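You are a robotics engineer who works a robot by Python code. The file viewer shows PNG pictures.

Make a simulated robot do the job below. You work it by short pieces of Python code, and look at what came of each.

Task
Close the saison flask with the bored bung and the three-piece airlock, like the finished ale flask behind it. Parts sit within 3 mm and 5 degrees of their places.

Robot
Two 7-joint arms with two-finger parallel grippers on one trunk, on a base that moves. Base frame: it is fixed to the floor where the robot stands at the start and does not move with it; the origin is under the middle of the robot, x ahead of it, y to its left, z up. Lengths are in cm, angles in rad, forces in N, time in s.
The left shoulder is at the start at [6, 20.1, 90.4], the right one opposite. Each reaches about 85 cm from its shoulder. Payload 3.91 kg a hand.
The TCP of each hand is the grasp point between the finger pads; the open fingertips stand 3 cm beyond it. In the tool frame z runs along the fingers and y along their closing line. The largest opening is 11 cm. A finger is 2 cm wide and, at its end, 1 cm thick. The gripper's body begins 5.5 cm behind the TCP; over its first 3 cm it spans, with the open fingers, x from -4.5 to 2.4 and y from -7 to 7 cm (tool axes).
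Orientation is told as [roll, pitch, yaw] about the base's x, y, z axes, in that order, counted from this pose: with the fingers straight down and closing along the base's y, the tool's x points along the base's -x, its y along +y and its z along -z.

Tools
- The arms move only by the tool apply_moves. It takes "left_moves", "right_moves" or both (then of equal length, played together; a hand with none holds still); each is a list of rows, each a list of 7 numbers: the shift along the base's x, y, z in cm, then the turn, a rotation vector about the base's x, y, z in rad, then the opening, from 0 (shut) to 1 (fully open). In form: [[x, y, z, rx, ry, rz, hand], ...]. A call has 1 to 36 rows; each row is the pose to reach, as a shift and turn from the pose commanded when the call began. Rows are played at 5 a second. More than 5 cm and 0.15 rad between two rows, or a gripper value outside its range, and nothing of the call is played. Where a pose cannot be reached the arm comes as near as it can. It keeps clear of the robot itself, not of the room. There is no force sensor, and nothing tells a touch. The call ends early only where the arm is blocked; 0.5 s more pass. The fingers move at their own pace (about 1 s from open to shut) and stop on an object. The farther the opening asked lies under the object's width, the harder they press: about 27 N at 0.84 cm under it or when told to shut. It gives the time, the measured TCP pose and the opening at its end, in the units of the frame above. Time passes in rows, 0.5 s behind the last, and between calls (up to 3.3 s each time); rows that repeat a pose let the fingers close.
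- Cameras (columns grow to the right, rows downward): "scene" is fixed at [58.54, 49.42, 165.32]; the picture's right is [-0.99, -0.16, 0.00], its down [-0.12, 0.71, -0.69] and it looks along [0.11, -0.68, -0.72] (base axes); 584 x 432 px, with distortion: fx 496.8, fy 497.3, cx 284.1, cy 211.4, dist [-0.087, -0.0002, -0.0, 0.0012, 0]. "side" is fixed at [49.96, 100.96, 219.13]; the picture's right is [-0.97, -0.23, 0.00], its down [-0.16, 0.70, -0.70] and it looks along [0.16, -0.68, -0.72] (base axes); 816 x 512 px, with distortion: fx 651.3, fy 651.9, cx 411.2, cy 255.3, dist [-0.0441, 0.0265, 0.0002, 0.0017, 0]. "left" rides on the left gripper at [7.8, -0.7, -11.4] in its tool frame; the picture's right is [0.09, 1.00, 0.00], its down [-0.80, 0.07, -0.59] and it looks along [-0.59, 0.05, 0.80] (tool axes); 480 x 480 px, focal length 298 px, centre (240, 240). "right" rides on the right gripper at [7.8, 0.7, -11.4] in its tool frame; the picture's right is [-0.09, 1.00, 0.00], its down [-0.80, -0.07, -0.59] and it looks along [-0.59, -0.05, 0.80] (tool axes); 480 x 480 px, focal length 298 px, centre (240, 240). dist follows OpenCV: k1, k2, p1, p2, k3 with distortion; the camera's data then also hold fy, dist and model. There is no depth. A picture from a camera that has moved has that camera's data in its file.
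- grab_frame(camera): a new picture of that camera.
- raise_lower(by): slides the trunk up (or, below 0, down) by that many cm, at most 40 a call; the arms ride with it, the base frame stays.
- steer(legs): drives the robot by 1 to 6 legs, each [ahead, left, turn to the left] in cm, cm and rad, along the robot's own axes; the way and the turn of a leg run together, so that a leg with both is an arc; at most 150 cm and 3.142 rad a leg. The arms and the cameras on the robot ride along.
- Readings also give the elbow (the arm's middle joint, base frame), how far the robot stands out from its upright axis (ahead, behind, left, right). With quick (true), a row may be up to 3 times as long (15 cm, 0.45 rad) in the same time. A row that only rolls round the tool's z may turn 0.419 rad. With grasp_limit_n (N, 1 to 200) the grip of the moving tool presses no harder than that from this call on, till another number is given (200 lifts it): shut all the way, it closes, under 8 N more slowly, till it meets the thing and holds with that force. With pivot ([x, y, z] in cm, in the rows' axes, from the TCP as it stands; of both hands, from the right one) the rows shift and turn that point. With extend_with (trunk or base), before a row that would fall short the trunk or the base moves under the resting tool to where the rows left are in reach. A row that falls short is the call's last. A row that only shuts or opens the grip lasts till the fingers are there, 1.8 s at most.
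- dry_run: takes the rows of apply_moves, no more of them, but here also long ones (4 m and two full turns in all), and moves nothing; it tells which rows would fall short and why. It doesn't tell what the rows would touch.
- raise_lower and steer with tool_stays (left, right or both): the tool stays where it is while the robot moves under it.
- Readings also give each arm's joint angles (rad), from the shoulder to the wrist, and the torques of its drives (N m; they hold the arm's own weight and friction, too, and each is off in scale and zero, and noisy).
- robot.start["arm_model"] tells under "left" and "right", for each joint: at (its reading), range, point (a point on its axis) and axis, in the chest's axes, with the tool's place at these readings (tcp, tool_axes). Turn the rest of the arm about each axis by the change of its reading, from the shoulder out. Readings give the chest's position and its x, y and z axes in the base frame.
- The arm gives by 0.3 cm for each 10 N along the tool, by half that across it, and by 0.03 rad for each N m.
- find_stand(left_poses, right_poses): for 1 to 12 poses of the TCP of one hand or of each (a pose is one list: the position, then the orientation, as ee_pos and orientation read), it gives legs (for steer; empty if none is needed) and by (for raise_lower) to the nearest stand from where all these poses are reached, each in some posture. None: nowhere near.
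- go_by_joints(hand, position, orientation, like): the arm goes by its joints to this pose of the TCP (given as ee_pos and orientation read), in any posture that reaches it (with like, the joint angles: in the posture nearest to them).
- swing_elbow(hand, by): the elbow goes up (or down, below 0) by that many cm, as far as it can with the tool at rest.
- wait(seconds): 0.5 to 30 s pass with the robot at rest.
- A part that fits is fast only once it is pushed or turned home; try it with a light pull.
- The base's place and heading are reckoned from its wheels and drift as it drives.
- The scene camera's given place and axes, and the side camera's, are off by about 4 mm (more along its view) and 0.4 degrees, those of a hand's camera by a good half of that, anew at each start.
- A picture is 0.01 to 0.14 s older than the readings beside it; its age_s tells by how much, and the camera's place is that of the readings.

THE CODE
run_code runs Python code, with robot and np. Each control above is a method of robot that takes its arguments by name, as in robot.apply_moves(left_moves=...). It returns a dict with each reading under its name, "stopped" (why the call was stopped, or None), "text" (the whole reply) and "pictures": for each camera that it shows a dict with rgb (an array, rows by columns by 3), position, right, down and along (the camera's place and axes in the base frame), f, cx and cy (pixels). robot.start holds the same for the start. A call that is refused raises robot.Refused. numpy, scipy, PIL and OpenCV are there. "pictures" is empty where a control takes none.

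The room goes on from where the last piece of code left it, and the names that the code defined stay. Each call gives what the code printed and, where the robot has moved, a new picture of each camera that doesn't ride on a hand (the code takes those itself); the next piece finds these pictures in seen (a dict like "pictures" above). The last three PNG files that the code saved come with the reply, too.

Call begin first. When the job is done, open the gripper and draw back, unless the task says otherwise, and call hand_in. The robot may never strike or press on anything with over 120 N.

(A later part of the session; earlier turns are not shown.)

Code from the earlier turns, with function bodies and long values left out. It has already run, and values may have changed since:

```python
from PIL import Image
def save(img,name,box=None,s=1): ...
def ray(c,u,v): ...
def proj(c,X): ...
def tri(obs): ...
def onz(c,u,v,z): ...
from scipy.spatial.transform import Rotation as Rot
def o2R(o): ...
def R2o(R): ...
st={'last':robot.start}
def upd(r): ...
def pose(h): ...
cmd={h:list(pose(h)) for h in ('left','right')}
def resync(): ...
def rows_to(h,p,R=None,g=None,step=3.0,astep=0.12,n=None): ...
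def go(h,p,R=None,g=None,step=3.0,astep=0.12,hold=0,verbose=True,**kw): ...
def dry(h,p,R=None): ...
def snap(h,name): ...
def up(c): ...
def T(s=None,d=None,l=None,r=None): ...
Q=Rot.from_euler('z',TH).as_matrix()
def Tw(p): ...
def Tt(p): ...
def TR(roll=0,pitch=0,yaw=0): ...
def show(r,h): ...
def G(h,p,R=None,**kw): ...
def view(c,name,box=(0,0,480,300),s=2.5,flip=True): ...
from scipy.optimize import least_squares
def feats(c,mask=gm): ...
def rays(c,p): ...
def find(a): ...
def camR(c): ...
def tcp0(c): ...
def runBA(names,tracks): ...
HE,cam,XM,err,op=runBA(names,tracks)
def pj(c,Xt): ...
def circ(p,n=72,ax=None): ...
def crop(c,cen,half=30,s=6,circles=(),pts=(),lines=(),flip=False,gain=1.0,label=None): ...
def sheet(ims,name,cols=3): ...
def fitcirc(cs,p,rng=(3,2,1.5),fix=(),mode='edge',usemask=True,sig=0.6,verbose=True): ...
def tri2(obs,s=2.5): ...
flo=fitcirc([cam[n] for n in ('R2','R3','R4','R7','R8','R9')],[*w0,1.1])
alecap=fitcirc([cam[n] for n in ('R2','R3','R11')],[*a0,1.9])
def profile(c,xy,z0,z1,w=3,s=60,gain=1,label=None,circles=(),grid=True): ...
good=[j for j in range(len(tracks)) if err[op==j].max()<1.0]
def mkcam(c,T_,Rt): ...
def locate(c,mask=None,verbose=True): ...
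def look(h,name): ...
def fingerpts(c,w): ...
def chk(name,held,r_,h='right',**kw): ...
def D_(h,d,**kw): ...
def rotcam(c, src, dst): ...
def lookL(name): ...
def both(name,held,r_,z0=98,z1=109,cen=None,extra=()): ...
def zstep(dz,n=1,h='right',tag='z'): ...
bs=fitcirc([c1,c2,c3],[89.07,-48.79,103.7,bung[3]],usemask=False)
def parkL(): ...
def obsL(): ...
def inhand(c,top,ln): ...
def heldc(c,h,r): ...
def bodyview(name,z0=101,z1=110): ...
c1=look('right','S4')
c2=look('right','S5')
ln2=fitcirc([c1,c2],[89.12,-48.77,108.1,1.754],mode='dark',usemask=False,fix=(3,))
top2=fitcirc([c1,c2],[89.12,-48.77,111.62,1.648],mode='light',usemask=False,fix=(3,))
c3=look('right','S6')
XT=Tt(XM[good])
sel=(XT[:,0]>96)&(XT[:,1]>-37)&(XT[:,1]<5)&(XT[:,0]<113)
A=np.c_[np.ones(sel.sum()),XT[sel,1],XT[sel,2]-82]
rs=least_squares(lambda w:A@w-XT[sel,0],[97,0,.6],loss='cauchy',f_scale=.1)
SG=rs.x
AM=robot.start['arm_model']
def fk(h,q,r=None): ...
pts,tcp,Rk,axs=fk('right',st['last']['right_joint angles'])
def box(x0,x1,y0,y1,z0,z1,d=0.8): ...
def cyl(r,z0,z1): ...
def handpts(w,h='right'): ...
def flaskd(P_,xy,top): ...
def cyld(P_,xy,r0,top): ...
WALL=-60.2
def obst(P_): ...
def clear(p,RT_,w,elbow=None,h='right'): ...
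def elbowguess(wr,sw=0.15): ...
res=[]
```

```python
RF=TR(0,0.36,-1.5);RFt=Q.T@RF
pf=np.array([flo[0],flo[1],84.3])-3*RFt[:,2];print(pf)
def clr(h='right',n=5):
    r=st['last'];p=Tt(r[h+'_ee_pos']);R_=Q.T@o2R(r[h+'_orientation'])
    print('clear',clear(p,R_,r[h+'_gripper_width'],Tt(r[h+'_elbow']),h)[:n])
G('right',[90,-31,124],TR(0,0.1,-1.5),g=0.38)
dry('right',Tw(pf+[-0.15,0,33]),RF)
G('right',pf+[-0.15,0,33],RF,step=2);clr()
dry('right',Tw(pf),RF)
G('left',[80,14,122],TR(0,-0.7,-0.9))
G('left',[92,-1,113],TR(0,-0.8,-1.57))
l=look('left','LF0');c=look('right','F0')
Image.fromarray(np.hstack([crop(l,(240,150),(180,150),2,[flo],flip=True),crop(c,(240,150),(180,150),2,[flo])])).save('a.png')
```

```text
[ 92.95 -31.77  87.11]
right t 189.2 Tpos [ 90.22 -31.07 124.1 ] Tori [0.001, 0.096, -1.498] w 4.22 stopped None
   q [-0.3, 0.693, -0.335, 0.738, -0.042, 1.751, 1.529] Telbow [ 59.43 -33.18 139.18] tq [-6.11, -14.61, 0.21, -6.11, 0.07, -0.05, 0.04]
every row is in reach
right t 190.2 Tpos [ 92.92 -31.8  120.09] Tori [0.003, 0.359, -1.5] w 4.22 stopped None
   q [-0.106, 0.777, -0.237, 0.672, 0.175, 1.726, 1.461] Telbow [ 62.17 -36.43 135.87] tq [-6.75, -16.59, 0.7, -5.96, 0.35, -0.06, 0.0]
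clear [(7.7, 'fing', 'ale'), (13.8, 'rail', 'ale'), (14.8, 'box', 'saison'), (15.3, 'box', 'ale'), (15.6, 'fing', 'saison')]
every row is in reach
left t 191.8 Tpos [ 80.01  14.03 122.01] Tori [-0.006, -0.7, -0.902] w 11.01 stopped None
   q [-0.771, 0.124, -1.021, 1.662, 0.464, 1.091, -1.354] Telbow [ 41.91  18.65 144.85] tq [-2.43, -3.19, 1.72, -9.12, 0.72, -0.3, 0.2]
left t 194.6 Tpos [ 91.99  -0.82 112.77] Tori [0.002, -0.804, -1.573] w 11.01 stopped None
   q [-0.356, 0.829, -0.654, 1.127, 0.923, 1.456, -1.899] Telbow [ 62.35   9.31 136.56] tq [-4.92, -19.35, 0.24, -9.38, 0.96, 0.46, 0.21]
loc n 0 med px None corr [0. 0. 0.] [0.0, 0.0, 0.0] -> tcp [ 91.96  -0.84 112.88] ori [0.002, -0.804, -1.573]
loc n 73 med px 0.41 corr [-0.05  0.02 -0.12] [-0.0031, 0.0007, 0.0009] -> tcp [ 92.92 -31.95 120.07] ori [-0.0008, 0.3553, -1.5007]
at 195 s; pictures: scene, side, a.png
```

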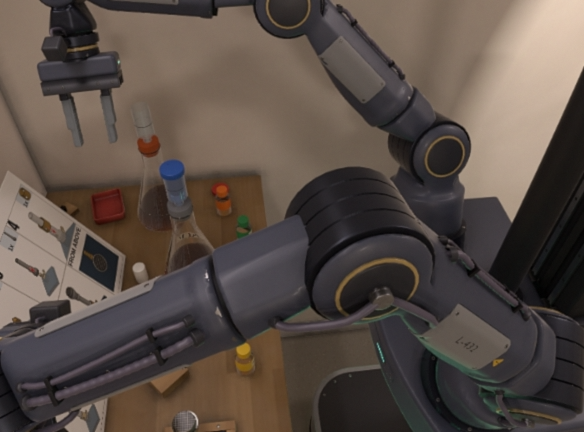

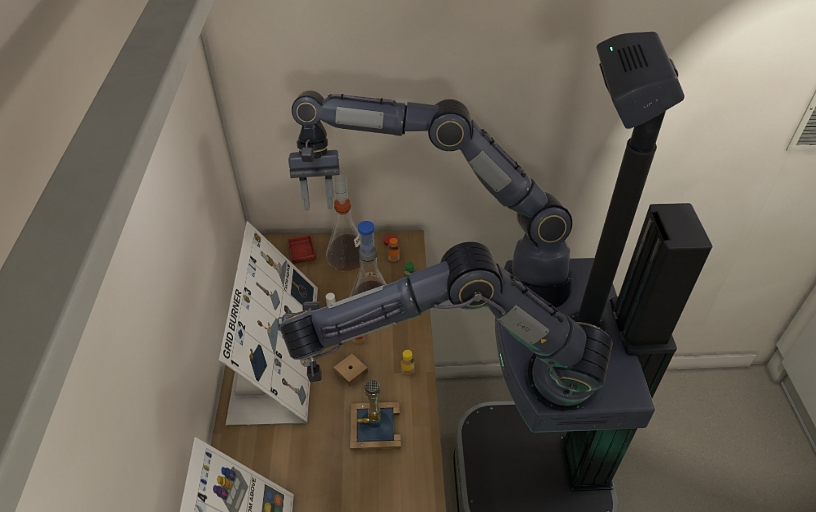

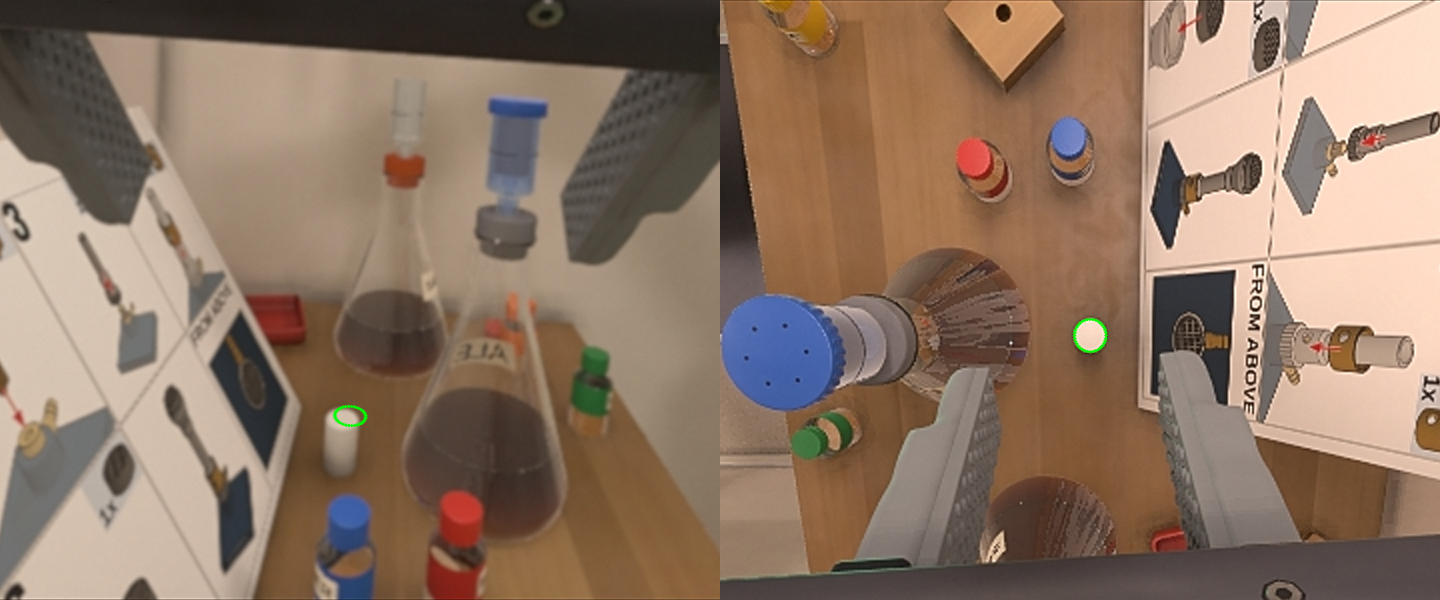

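```python
lf=fitcirc([l],flo,fix=(1,3),rng=(6,4,2),usemask=False);LREF=rotcam(l,flo[:3],lf[:3])
for z in (110,103,97):
    G('right',[pf[0]+0.2,pf[1],z],step=1.2);clr()
def fv(name):
    l=lookL('L'+name);c=look('right',name)
    fl=[[*alecap[:2],z,np.interp(z,[82,84.5,97.5,102,112],[5.6,5.6,2.15,2.25,2.1])] for z in (84,90,93,97)]
    Image.fromarray(np.hstack([crop(l,(240,150),(120,130),3,[flo]+fl,flip=True),crop(c,(240,170),(110,130),3,[flo])])).save('a.png');return c
c=fv('F1')
```

```text
fit [93.49, -30.719, 85.669, 1.217] mad 0.33
right t 197.6 Tpos [ 93.3  -31.69 109.96] Tori [-0.001, 0.358, -1.501] w 4.22 stopped None
   q [-0.072, 0.796, -0.239, 0.948, 0.176, 1.438, 1.377] Telbow [ 62.98 -36.84 134.96] tq [-6.43, -16.81, 1.03, -6.07, 0.39, 0.09, 0.01]
clear [(5.2, 'rail', 'ale'), (5.3, 'fing', 'ale'), (8.7, 'box', 'saison'), (8.9, 'box', 'ale'), (10.5, 'wrist', 'ale')]
right t 199.2 Tpos [ 93.39 -31.93 103.06] Tori [-0.001, 0.359, -1.5] w 4.22 stopped None
   q [-0.031, 0.859, -0.232, 1.047, 0.188, 1.276, 1.321] Telbow [ 64.51 -37.35 133.49] tq [-6.68, -17.54, 1.14, -5.41, 0.42, 0.0, -0.05]
clear [(3.4, 'rail', 'ale'), (5.3, 'fing', 'ale'), (6.7, 'box', 'saison'), (7.3, 'wrist', 'ale'), (8.0, 'wrist', 'saison')]
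right t 200.7 Tpos [ 93.34 -31.88  96.98] Tori [-0.001, 0.359, -1.5] w 4.22 stopped None
   q [0.009, 0.937, -0.223, 1.096, 0.202, 1.15, 1.272] Telbow [ 66.09 -37.77 130.86] tq [-6.68, -18.31, 1.06, -5.47, 0.36, 0.11, 0.02]
clear [(3.2, 'rail', 'ale'), (4.9, 'fing', 'ale'), (4.9, 'j6', 'saison'), (5.4, 'fore', 'saison'), (5.9, 'fing', 'sign')]
loc n 13 med px 1.46 corr [-0.14 -0.03 -0.11] [-0.0023, 0.0004, -0.0002] -> tcp [ 93.17 -31.85  96.84] ori [-0.0022, 0.357, -1.5006]
at 201 s; pictures: scene, side, a.png
```

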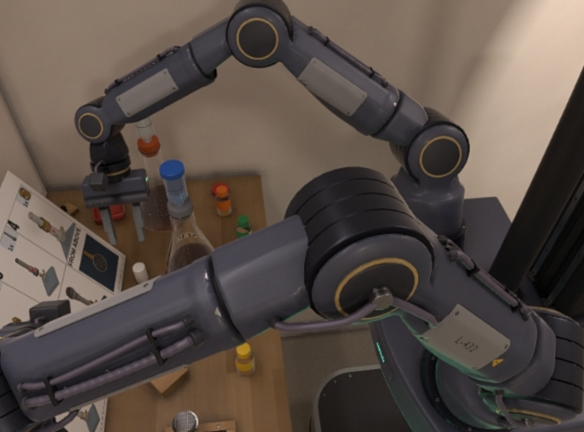

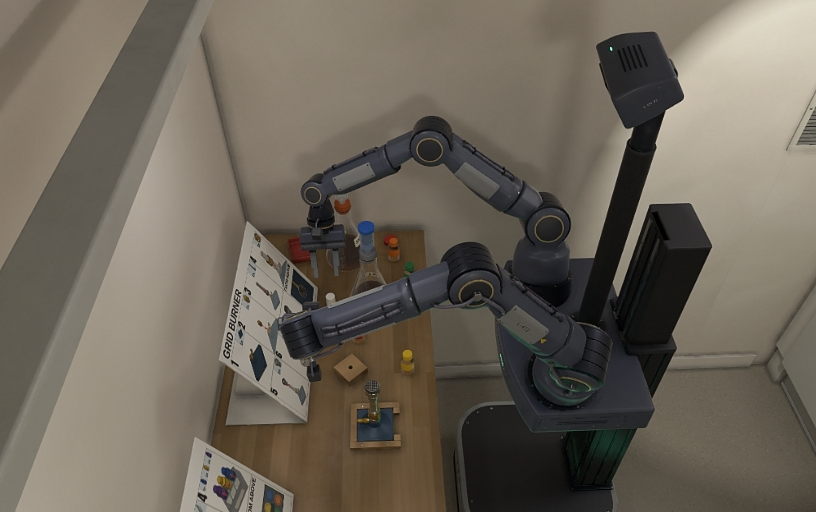

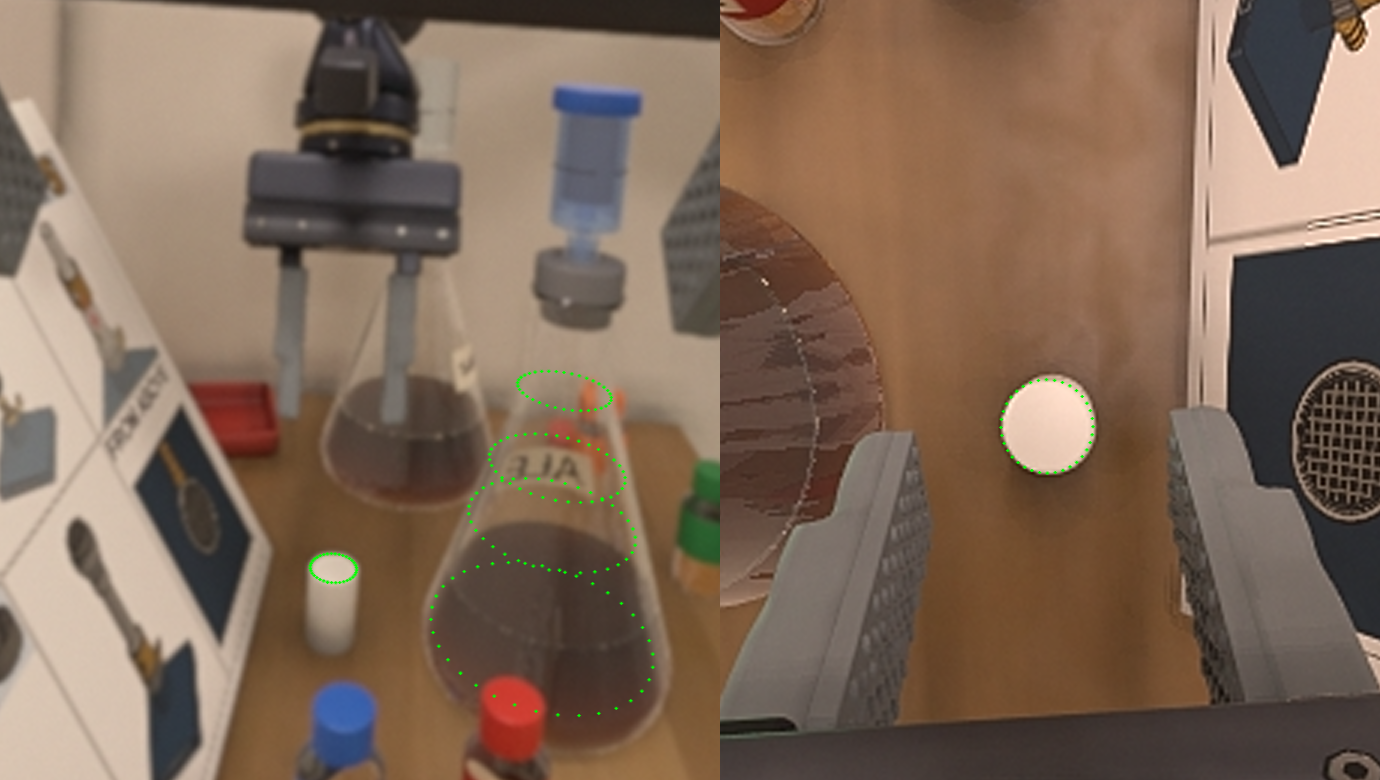

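```python
G('right',[pf[0]-0.1,pf[1]+0.03,91],step=0.8);clr()
G('right',[pf[0]-0.13,pf[1]+0.03,87.15],step=0.5,hold=1);clr()
c=fv('F2')
fb=fitcirc([c],flo,fix=(3,),usemask=False,rng=(5,3,2));print('float top rel tcp (table axes)',fb[:3]-c['tcpT'],'tool',c['RT'].T@(fb[:3]-c['tcpT']))
```

```text
right t 202.7 Tpos [ 93.16 -31.8   90.97] Tori [-0.001, 0.359, -1.5] w 4.22 stopped None
   q [0.049, 1.03, -0.213, 1.115, 0.215, 1.04, 1.227] Telbow [ 67.85 -37.83 128.22] tq [-6.43, -18.68, 1.13, -4.66, 0.37, 0.06, -0.02]
clear [(2.8, 'rail', 'ale'), (3.1, 'fing', 'ale'), (3.1, 'fing', 'sign'), (3.7, 'fore', 'saison'), (3.9, 'fore', 'ale')]
right t 204.6 Tpos [ 92.98 -31.88  87.21] Tori [-0.001, 0.359, -1.5] w 4.22 stopped None
   q [0.079, 1.101, -0.206, 1.1, 0.223, 0.984, 1.201] Telbow [ 69.2 -38.1 126.1] tq [-6.45, -18.09, 1.14, -4.64, 0.34, 0.06, -0.02]
clear [(1.3, 'fing', 'sign'), (1.7, 'rail', 'ale'), (2.0, 'fing', 'ale'), (2.2, 'rail', 'sign'), (2.8, 'fore', 'ale')]
loc n 3 med px 3.11 corr [-0.11  0.03  0.04] [0.0001, 0.0001, 0.001] -> tcp [ 92.91 -31.79  87.21] ori [-0.0011, 0.3592, -1.499]
fit [92.95, -30.692, 86.17, 1.217] mad 0.13
float top rel tcp (table axes) [ 0.04  1.1  -1.04] tool [0.66 0.12 1.36]
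at 205 s; pictures: scene, side, a.png
```

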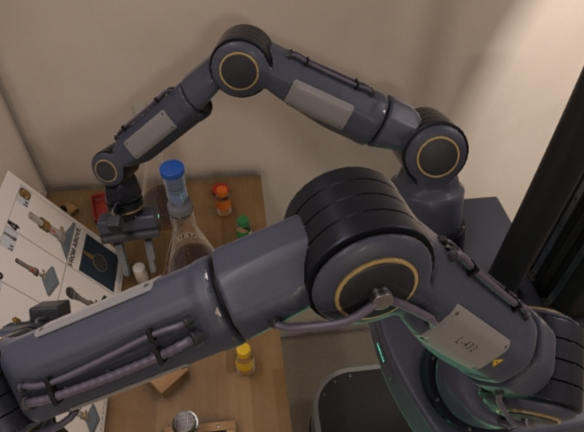

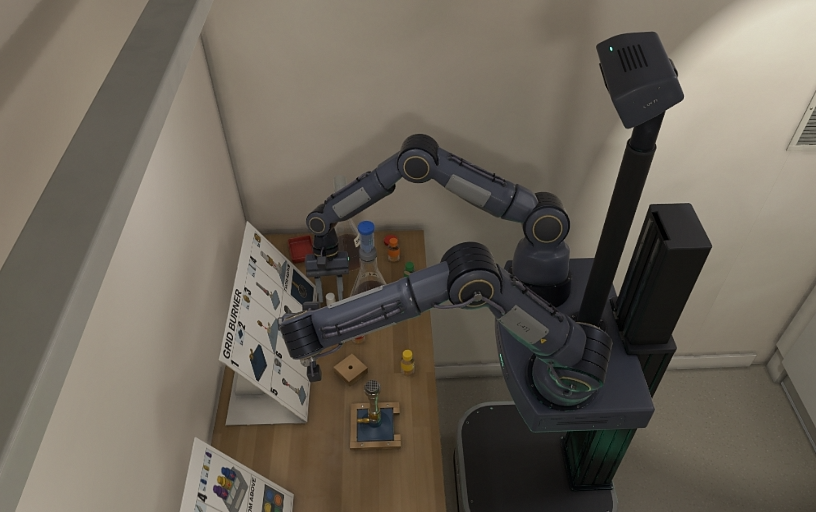

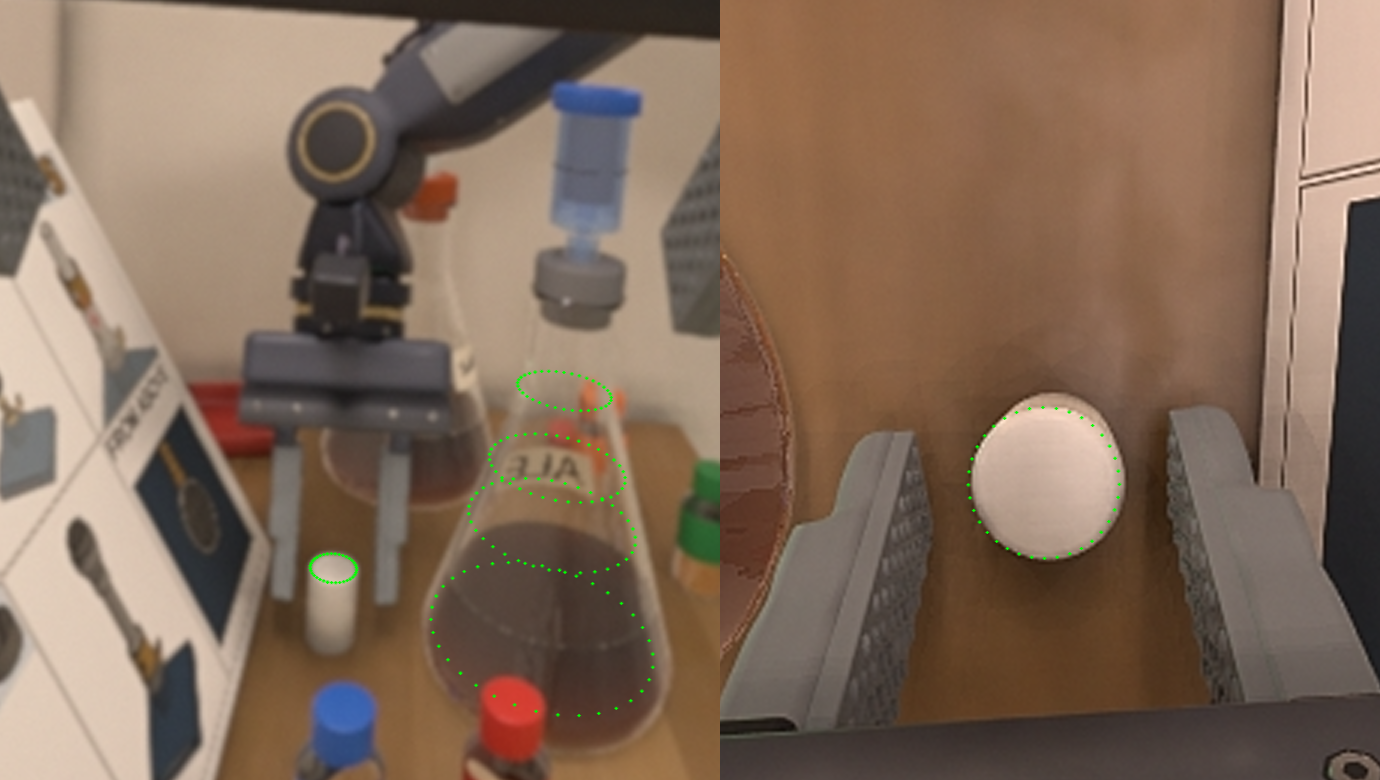

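```python
D_('right',[0.08,0.05,0],g=0.28,hold=2)
D_('right',[0,0,0],g=0.0,hold=7,grasp_limit_n=15)
c=look('right','F3');fb=fitcirc([c],fb,fix=(3,),usemask=False,rng=(5,3,2));hf=c['RT'].T@(fb[:3]-c['tcpT']);print('tool',hf)
D_('right',[0,0,0.6],step=0.15,hold=1)
c,b_,hh=chk('F4',hf,flo[3]);l=lookL('LF4')
Image.fromarray(np.hstack([profile(l,flo,81,92,4,70,1.2,'L',[flo]),crop(c,(240,190),(55,55),7,[b_])])).save('a.png')
```

```text
right t 205.7 Tpos [ 93.19 -31.67  87.2 ] Tori [-0.001, 0.359, -1.5] w 3.09 stopped None
   q [0.077, 1.105, -0.206, 1.093, 0.223, 0.988, 1.203] Telbow [ 68.84 -37.88 126.15] tq [-6.96, -18.55, 1.12, -4.72, 0.34, 0.14, 0.0]
right t 207.9 Tpos [ 93.22 -31.7   87.22] Tori [-0.003, 0.36, -1.5] w 2.4 stopped None
   q [0.079, 1.108, -0.204, 1.087, 0.225, 0.995, 1.203] Telbow [ 68.79 -38.02 125.6 ] tq [-6.4, -17.45, 0.56, -4.19, 0.14, -0.04, 0.01]
loc n 4 med px 2.07 corr [-0.1  -0.07  0.01] [-0.0003, 0.0001, 0.0004] -> tcp [ 93.08 -31.87  87.22] ori [-0.0032, 0.3597, -1.4997]
fit [93.04, -30.853, 86.163, 1.217] mad 0.16
tool [0.58 0.04 1.35]
right t 209.0 Tpos [ 93.15 -31.78  87.73] Tori [-0.002, 0.359, -1.5] w 2.4 stopped None
   q [0.073, 1.093, -0.206, 1.096, 0.223, 0.998, 1.206] Telbow [ 68.42 -37.84 126.06] tq [-6.78, -18.66, 1.07, -4.57, 0.32, 0.24, 0.0]
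loc n 4 med px 0.99 corr [-0.08 -0.12  0.04] [-0.0005, -0.0002, 0.0002] -> tcp [ 93.04 -31.9   87.76] ori [-0.002, 0.3585, -1.4997]
fit [93.006, -30.888, 86.688, 1.217] mad 0.2
in tool [0.57 0.04 1.36]
at 209 s; pictures: scene, side, a.png
```

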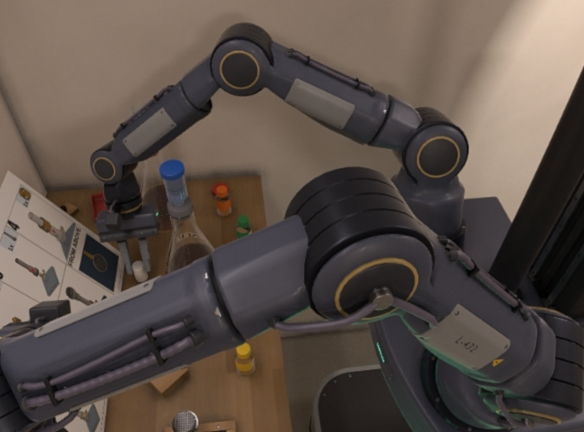

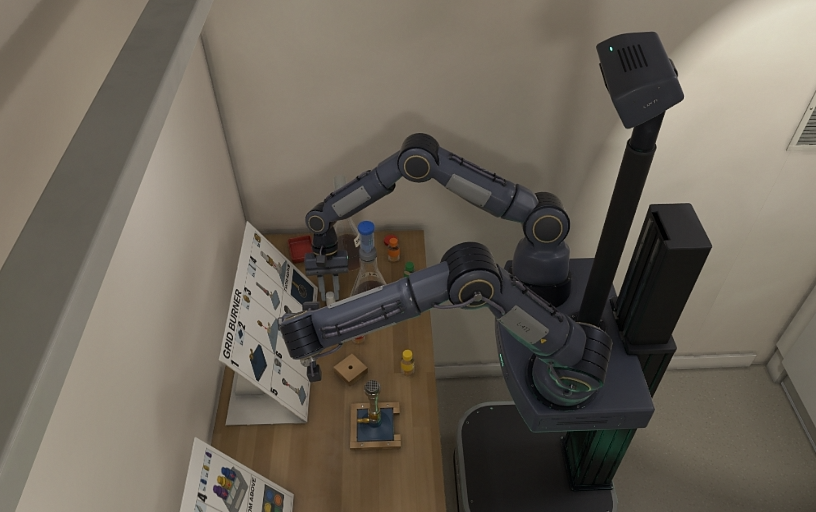

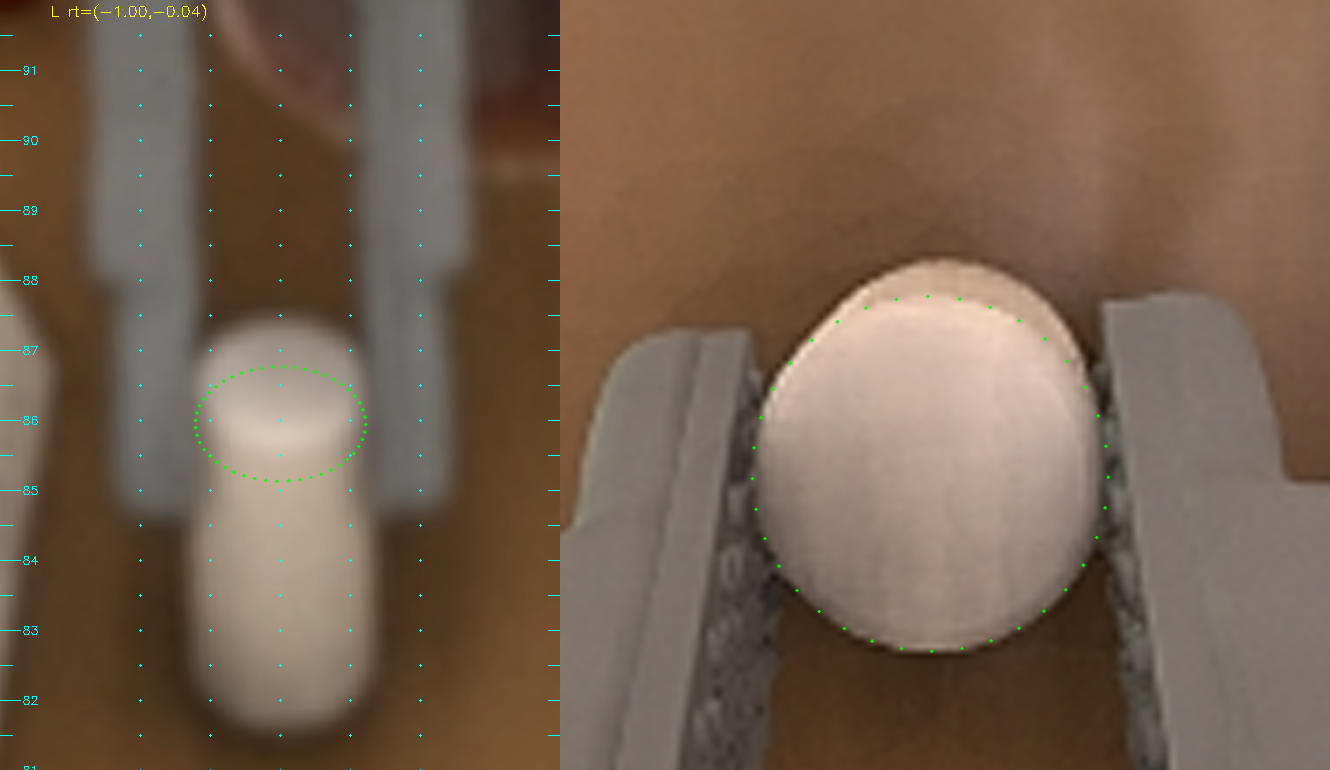

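```python
D_('right',[0.1,0,4],step=0.4);clr()
D_('right',[0.2,0,12],step=0.8);clr()
c,b_,hh=chk('F5',hf,flo[3])
G('right',[93,-31.7,122],step=1.0)
G('right',[76,-36,122],step=1.5)
c,b_,hh=chk('F6',hf,flo[3])
G('right',[76,-36,122],TR(0,0.36,0),astep=0.08)
G('right',[76,-36,122],TR(0,0.36,1.57),astep=0.08);clr()
c,b_,hh=chk('F7',hf,flo[3])
Image.fromarray(crop(c,(240,150),(240,150),2,[b_])).save('a.png')
```

```text
right t 211.5 Tpos [ 93.13 -31.85  91.81] Tori [-0.002, 0.359, -1.5] w 2.4 stopped None
   q [0.044, 1.021, -0.216, 1.105, 0.216, 1.061, 1.234] Telbow [ 67.62 -37.7  128.37] tq [-6.85, -17.93, 0.86, -5.39, 0.31, 0.21, 0.04]
clear [(3.1, 'rail', 'ale'), (3.8, 'fore', 'saison'), (3.8, 'j6', 'saison'), (4.2, 'fing', 'ale'), (4.2, 'fore', 'ale')]
right t 215.2 Tpos [ 93.46 -31.57 103.7 ] Tori [-0.003, 0.359, -1.5] w 2.4 stopped None
   q [-0.038, 0.859, -0.239, 1.03, 0.192, 1.3, 1.326] Telbow [ 64.26 -37.31 133.66] tq [-6.21, -17.01, 1.13, -6.16, 0.43, 0.2, 0.0]
clear [(3.3, 'rail', 'ale'), (6.2, 'fing', 'ale'), (7.1, 'box', 'saison'), (7.4, 'wrist', 'ale'), (8.4, 'box', 'ale')]
loc n 38 med px 0.64 corr [-0.22 -0.06 -0.03] [-0.0023, 0.0011, -0.0011] -> tcp [ 93.27 -31.73 103.68] ori [-0.0049, 0.3572, -1.5017]
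fit [93.203, -30.745, 102.395, 1.217] mad 0.4
in tool [0.47 0.01 1.55]
right t 219.5 Tpos [ 93.2  -31.59 121.99] Tori [-0.003, 0.359, -1.5] w 2.4 stopped None
   q [-0.11, 0.801, -0.239, 0.565, 0.183, 1.812, 1.485] Telbow [ 62.67 -35.84 135.37] tq [-5.91, -16.67, 0.85, -6.28, 0.47, 0.1, -0.04]
right t 222.3 Tpos [ 76.3  -36.12 122.1 ] Tori [-0.002, 0.359, -1.5] w 2.4 stopped None
   q [-0.176, 0.204, -0.284, 1.424, 0.063, 1.548, 1.398] Telbow [ 45.34 -40.62 143.99] tq [-3.21, -7.72, 1.5, -6.32, 0.44, 0.16, 0.01]
loc n 48 med px 0.34 corr [-0.13 -0.01 -0.02] [-0.0009, 0.0045, 0.0001] -> tcp [ 76.19 -36.12 121.99] ori [-0.0068, 0.3596, -1.5016]
fit [76.164, -35.122, 120.789, 1.217] mad 0.4
in tool [0.51 0.06 1.48]
right t 226.5 Tpos [ 76.29 -36.   122.07] Tori [0.003, 0.361, 0.004] w 2.4 stopped None
   q [-0.148, 0.41, -0.065, 1.223, -0.283, 1.899, 0.106] Telbow [ 51.94 -39.18 142.06] tq [-4.21, -10.5, 1.5, -5.58, 0.13, 0.52, 0.04]
right t 230.8 Tpos [ 76.19 -36.03 122.05] Tori [0.002, 0.358, 1.569] w 2.4 stopped None
   q [-0.159, 0.253, 0.176, 1.518, -0.707, 1.634, -1.185] Telbow [ 47.09 -40.4  143.46] tq [-3.3, -8.99, 2.09, -5.77, -0.47, 0.08, -0.02]
clear [(8.5, 'fing', 'ale'), (14.2, 'box', 'ale'), (14.4, 'rail', 'ale'), (15.1, 'fing', 'saison'), (15.6, 'fore', 'wall')]
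loc n 62 med px 0.31 corr [-0.04  0.03 -0.04] [0.001, 0.0031, 0.0016] -> tcp [ 76.22 -35.96 121.99] ori [0.005, 0.3562, 1.5716]
fit [76.173, -37.002, 121.088, 1.217] mad 0.27
in tool [0.66 0.04 1.21]
at 231 s; pictures: scene, side, a.png
```

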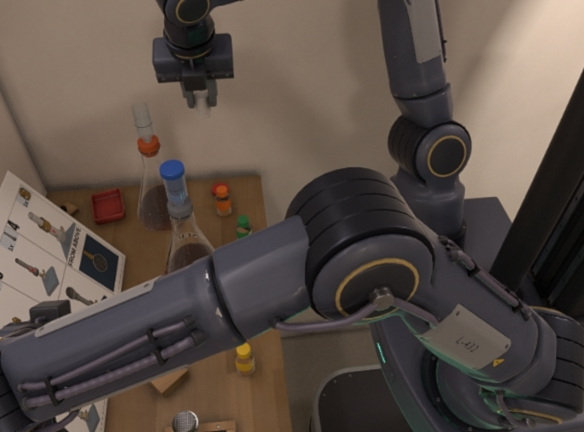

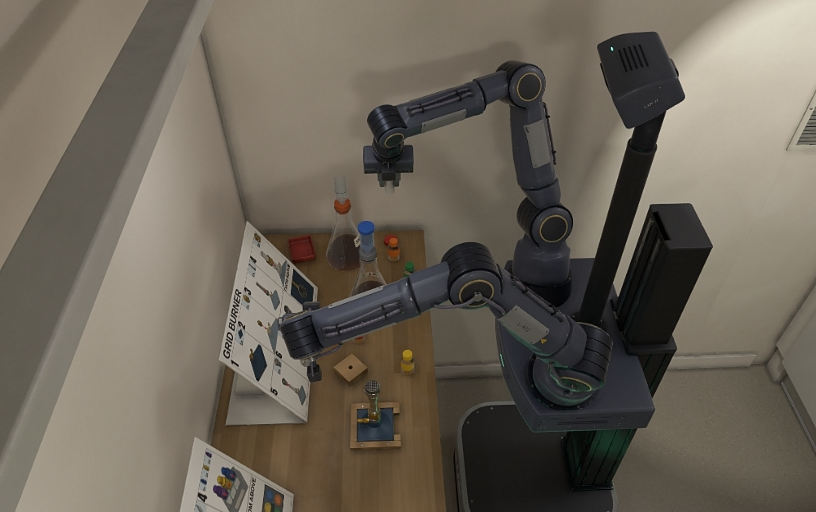

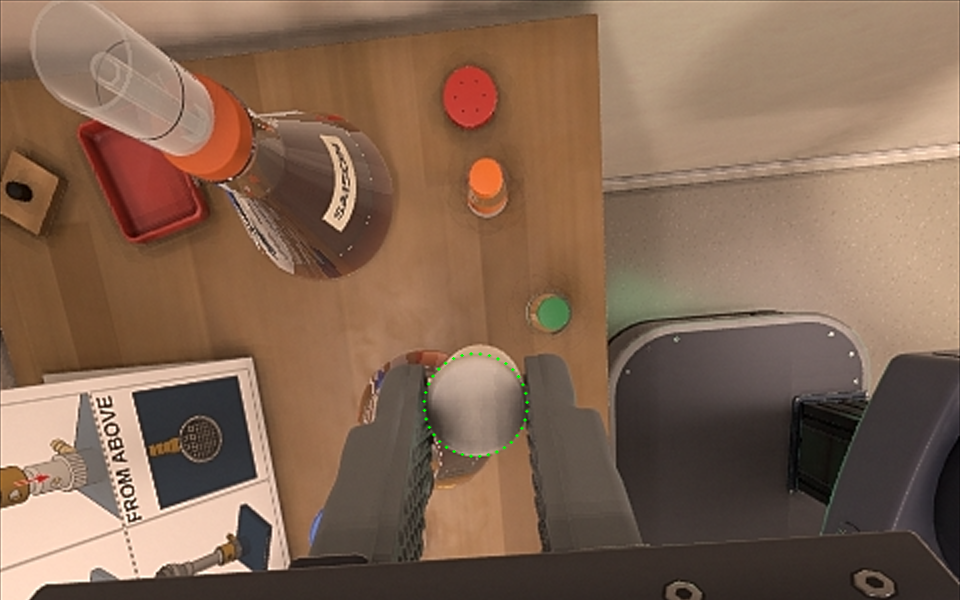

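```python
G('right',[88.93,-47.75,123],step=1.5,hold=1);clr()
c=look('right','F8')
cs=[cam[n] for n in ('S4','S5','S6','F7','F8')]
top2=fitcirc(cs,[89.1,-48.75,111.7,1.648],mode='light',usemask=False,rng=(3,2,1.5))
ln2=fitcirc(cs,[89.1,-48.75,108.15,1.754],mode='dark',usemask=False)
sheet([crop(c_,top2[:3],50,4,[top2,ln2],gain=1.4) for c_ in cs],'b.png',3)
G('left',[92,-10,120],TR(0,-1.1,-1.57))
G('left',[94,-24,115],TR(0,-1.1,-1.62),step=2)
l=look('left','LF8');lb=fitcirc([l],bs,fix=(1,3),rng=(8,5,3,2),usemask=False)
LREF=rotcam(l,bs[:3],lb[:3]);l=lookL('LF8')
Image.fromarray(np.hstack([profile(l,bs,101,125,5,36,1.6,'L',[bs,top2]),crop(c,(240,170),(80,108),4,[top2],gain=1.3)])).save('a.png')
```

```text
right t 233.7 Tpos [ 89.02 -47.78 122.98] Tori [0.001, 0.358, 1.567] w 2.4 stopped None
   q [0.024, 0.597, 0.089, 0.857, -0.763, 1.688, -1.613] Telbow [ 57.79 -40.56 138.39] tq [-6.1, -15.06, 1.33, -5.51, -0.49, -0.12, 0.04]
clear [(6.1, 'cam', 'wall'), (7.9, 'fing', 'saison'), (10.4, 'fing', 'wall'), (12.1, 'rail', 'wall'), (12.6, 'wrist', 'wall')]
loc n 1 med px 0.92 corr [-0.06  0.05 -0.03] [0.0014, 0.0037, 0.0011] -> tcp [ 89.01 -47.7  122.95] ori [0.0044, 0.3557, 1.5693]
fit [89.024, -48.679, 111.733, 1.651] mad 0.21
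fit [89.007, -48.646, 108.295, 1.738] mad 0.19
left t 235.0 Tpos [ 92.    -9.89 119.9 ] Tori [0.001, -1.102, -1.574] w 11.01 stopped None
   q [-0.391, 0.815, -0.513, 1.089, 1.134, 1.442, -1.798] Telbow [ 61.77   9.09 137.47] tq [-5.06, -20.91, 0.74, -8.86, 1.27, 0.22, 0.12]
left t 237.2 Tpos [ 93.9  -24.08 114.93] Tori [0.004, -1.097, -1.622] w 11.01 stopped None
   q [-0.494, 1.087, -0.431, 0.866, 1.187, 1.278, -1.707] Telbow [ 65.15   1.69 132.11] tq [-5.64, -24.77, 0.79, -9.16, 1.21, 0.12, 0.11]
loc n 0 med px None corr [0. 0. 0.] [0.0, 0.0, 0.0] -> tcp [ 93.95 -23.98 114.94] ori [0.004, -1.097, -1.622]
fit [88.25, -48.768, 103.446, 2.112] mad 0.15
at 237 s; pictures: scene, side, b.png, a.png
```

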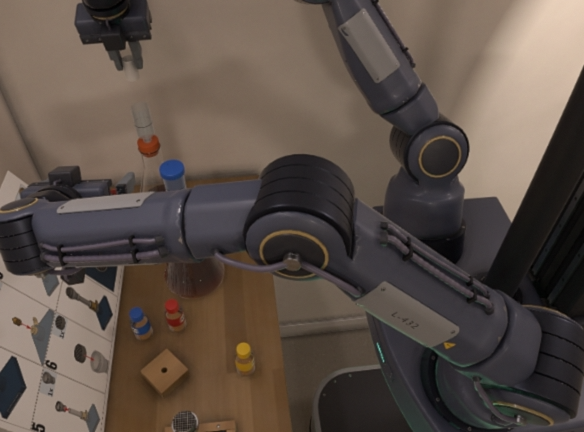

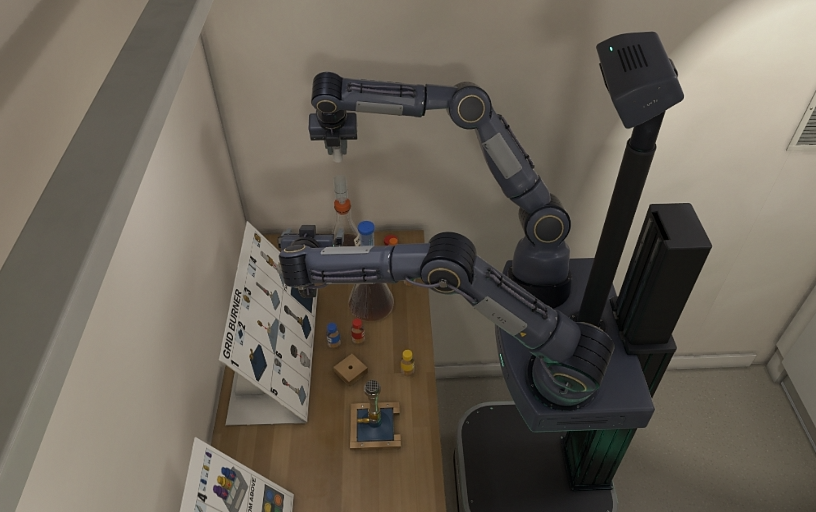

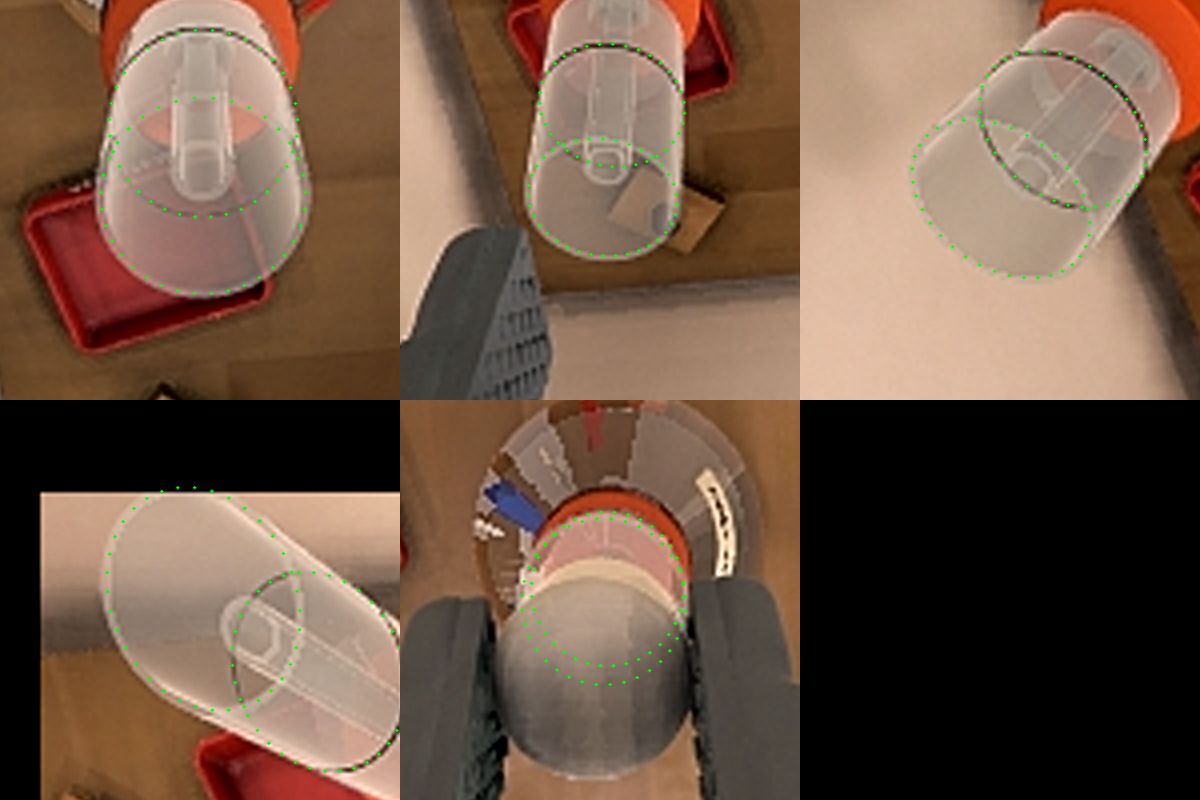

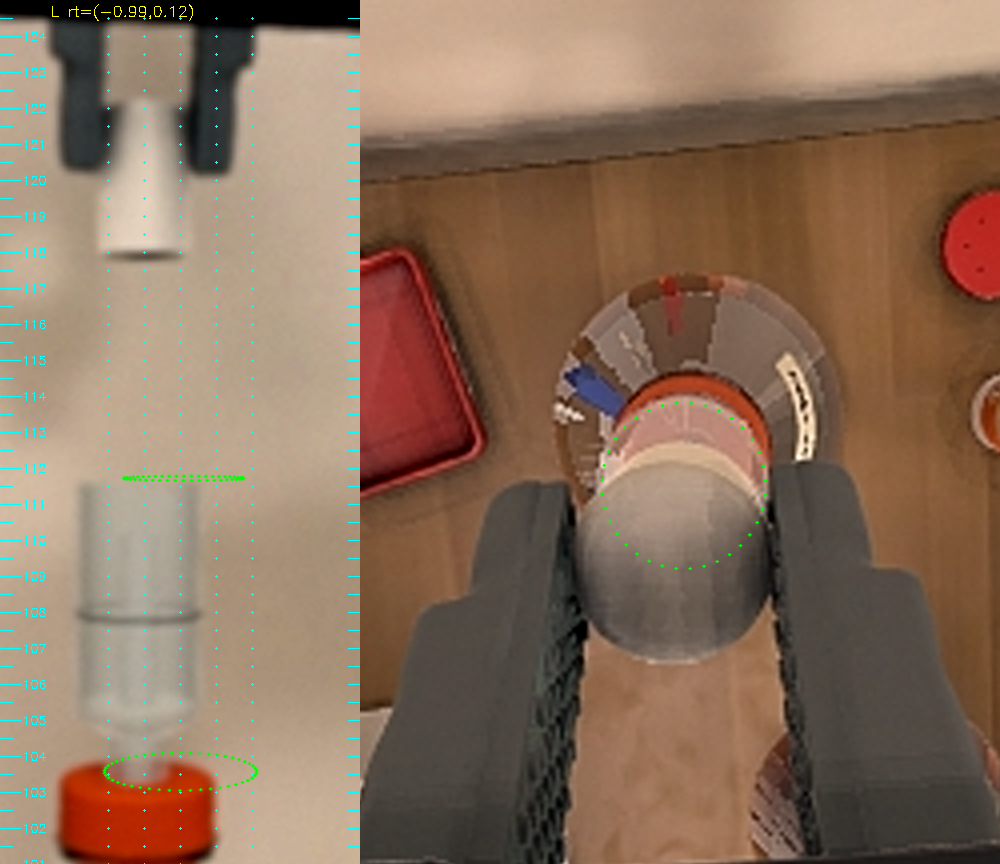

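```python
bs=np.array([89.03,-48.68,103.62,bs[3]]);top2=np.array([89.03,-48.68,111.7,1.65]);ln2=np.array([89.03,-48.68,108.15,1.75])
def calL(name):
    l=look('left',name)
    im=l['rgb'].astype(float);u=pj(l,bs[:3]+[0.5,0,-0.34])[0]
    lb=fitcirc([l],bs+[0.5,0,-0.34,0],fix=(1,3),rng=(2.5,2,1.5),usemask=False)
    return rotcam(l,bs[:3],lb[:3])
LREF=calL('LF8')
hf=np.array([0.57,0.04,1.38])
def flv(name,z0=107,z1=117):
    c=look('right',name);l=lookL('L'+name)
    t=c['tcpT']+c['RT']@hf;print('float top',t,'cmd',Tt(cmd['right'][0]))
    bb=fitcirc([c],bs,fix=(2,3),usemask=False,rng=(3,2))
    Image.fromarray(np.hstack([profile(l,bs,z0,z1,3.5,80,1.7,'L',[top2,ln2]),crop(c,(240,180),(40,50),8,[top2,bs,[*t,1.22],[*(t-[0,0,4]),1.22]],gain=1.3)])).save('a.png');return c
G('right',[88.92,-47.7,117.6],step=0.6,hold=2)
c=flv('F9')
```

```text
loc n 0 med px None corr [0. 0. 0.] [0.0, 0.0, 0.0] -> tcp [ 93.95 -23.98 114.94] ori [0.004, -1.097, -1.622]
fit [89.486, -48.68, 103.248, 2.112] mad 0.22
right t 240.5 Tpos [ 89.15 -47.66 117.57] Tori [0.002, 0.358, 1.574] w 2.4 stopped None
   q [0.061, 0.593, 0.084, 1.025, -0.754, 1.539, -1.538] Telbow [ 57.53 -40.96 138.34] tq [-5.92, -14.54, 1.56, -6.16, -0.5, 0.07, 0.04]
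loc n 0 med px None corr [0. 0. 0.] [0.0, 0.0, 0.0] -> tcp [ 89.18 -47.62 117.6 ] ori [0.002, 0.358, 1.574]
float top [ 89.14 -48.63 116.51] cmd [ 88.92 -47.7  117.6 ]
fit [89.136, -48.881, 103.62, 2.112] mad 0.33
at 241 s; pictures: scene, side, a.png
```

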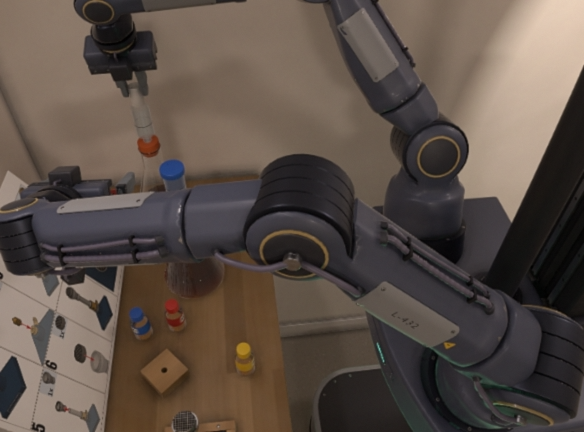

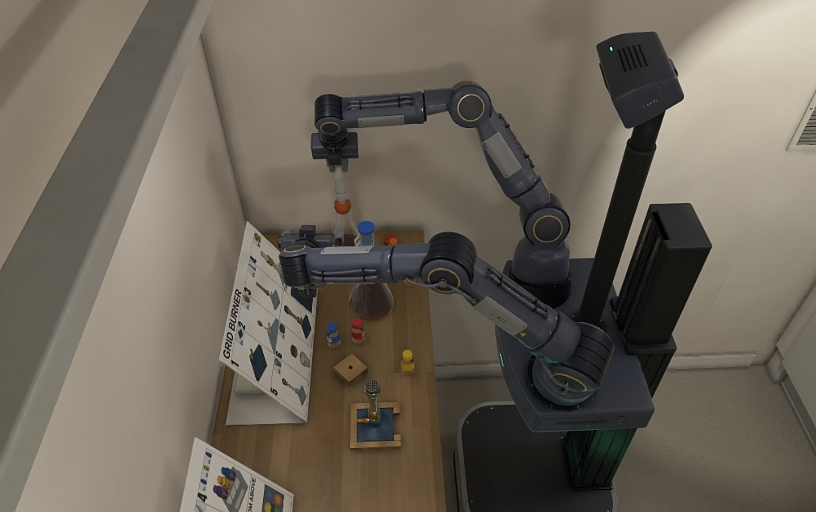

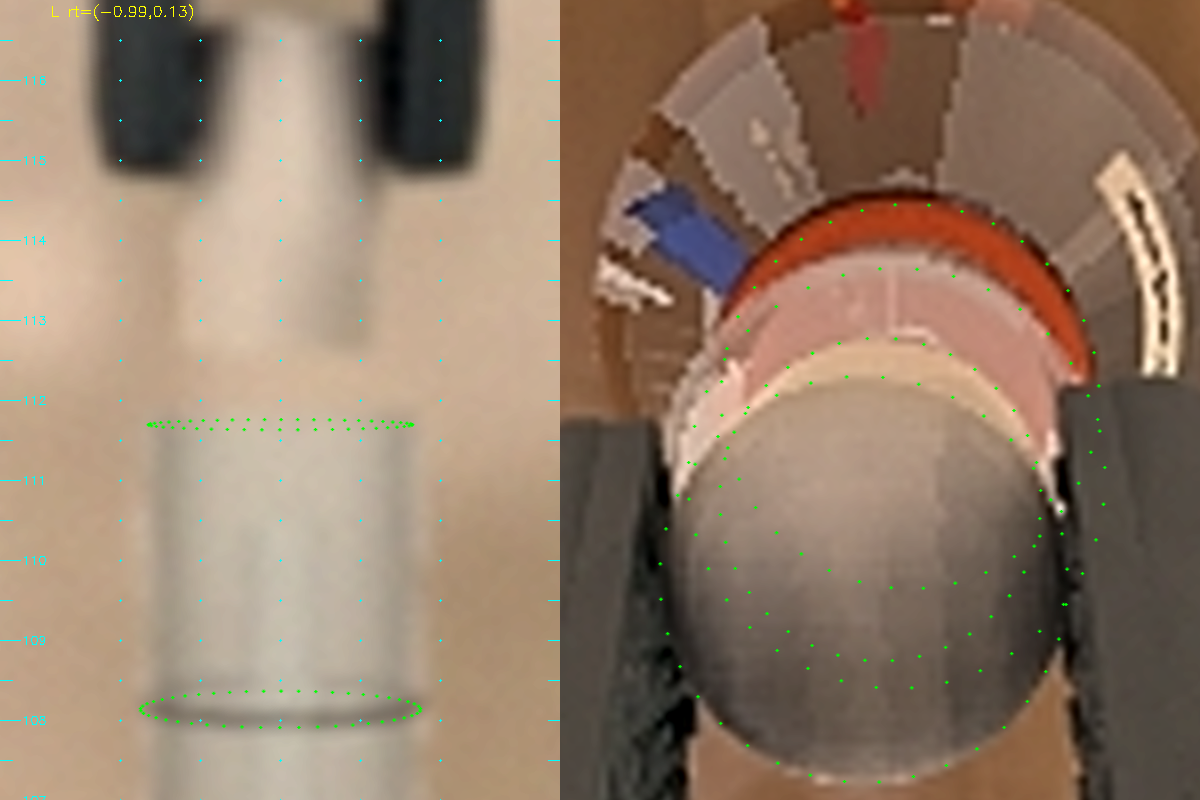

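```python
D_('right',[-0.1,-0.1,-0.3],hold=1)
zstep(-0.8,3)
c=flv('F10')
```

```text
right t 241.4 Tpos [ 89.02 -47.89 117.32] Tori [0.002, 0.358, 1.574] w 2.4 stopped None
   q [0.066, 0.588, 0.082, 1.04, -0.754, 1.529, -1.534] Telbow [ 57.67 -41.5  138.15] tq [-5.58, -15.17, 1.65, -5.67, -0.47, -0.09, 0.06]
cmd z 116.50 meas [ 88.97 -47.84 116.39] ori [0.002, 0.358, 1.574] w 2.4 tq [-5.49, -15.15, 1.66, -5.91, -0.43, 0.03, 0.02] None
cmd z 115.70 meas [ 89.07 -47.79 115.69] ori [0.002, 0.358, 1.574] w 2.4 tq [-5.57, -15.22, 1.74, -5.73, -0.44, -0.02, 0.02] None
cmd z 114.90 meas [ 89.08 -47.75 114.92] ori [0.002, 0.358, 1.574] w 2.4 tq [-5.62, -15.44, 1.66, -5.82, -0.45, 0.01, 0.0] None
loc n 0 med px None corr [0. 0. 0.] [0.0, 0.0, 0.0] -> tcp [ 89.13 -47.78 114.92] ori [0.002, 0.358, 1.574]
float top [ 89.09 -48.79 113.83] cmd [ 88.82 -47.8  114.9 ]
fit [89.118, -48.918, 103.62, 2.112] mad 0.31
at 246 s; pictures: scene, side, a.png
```

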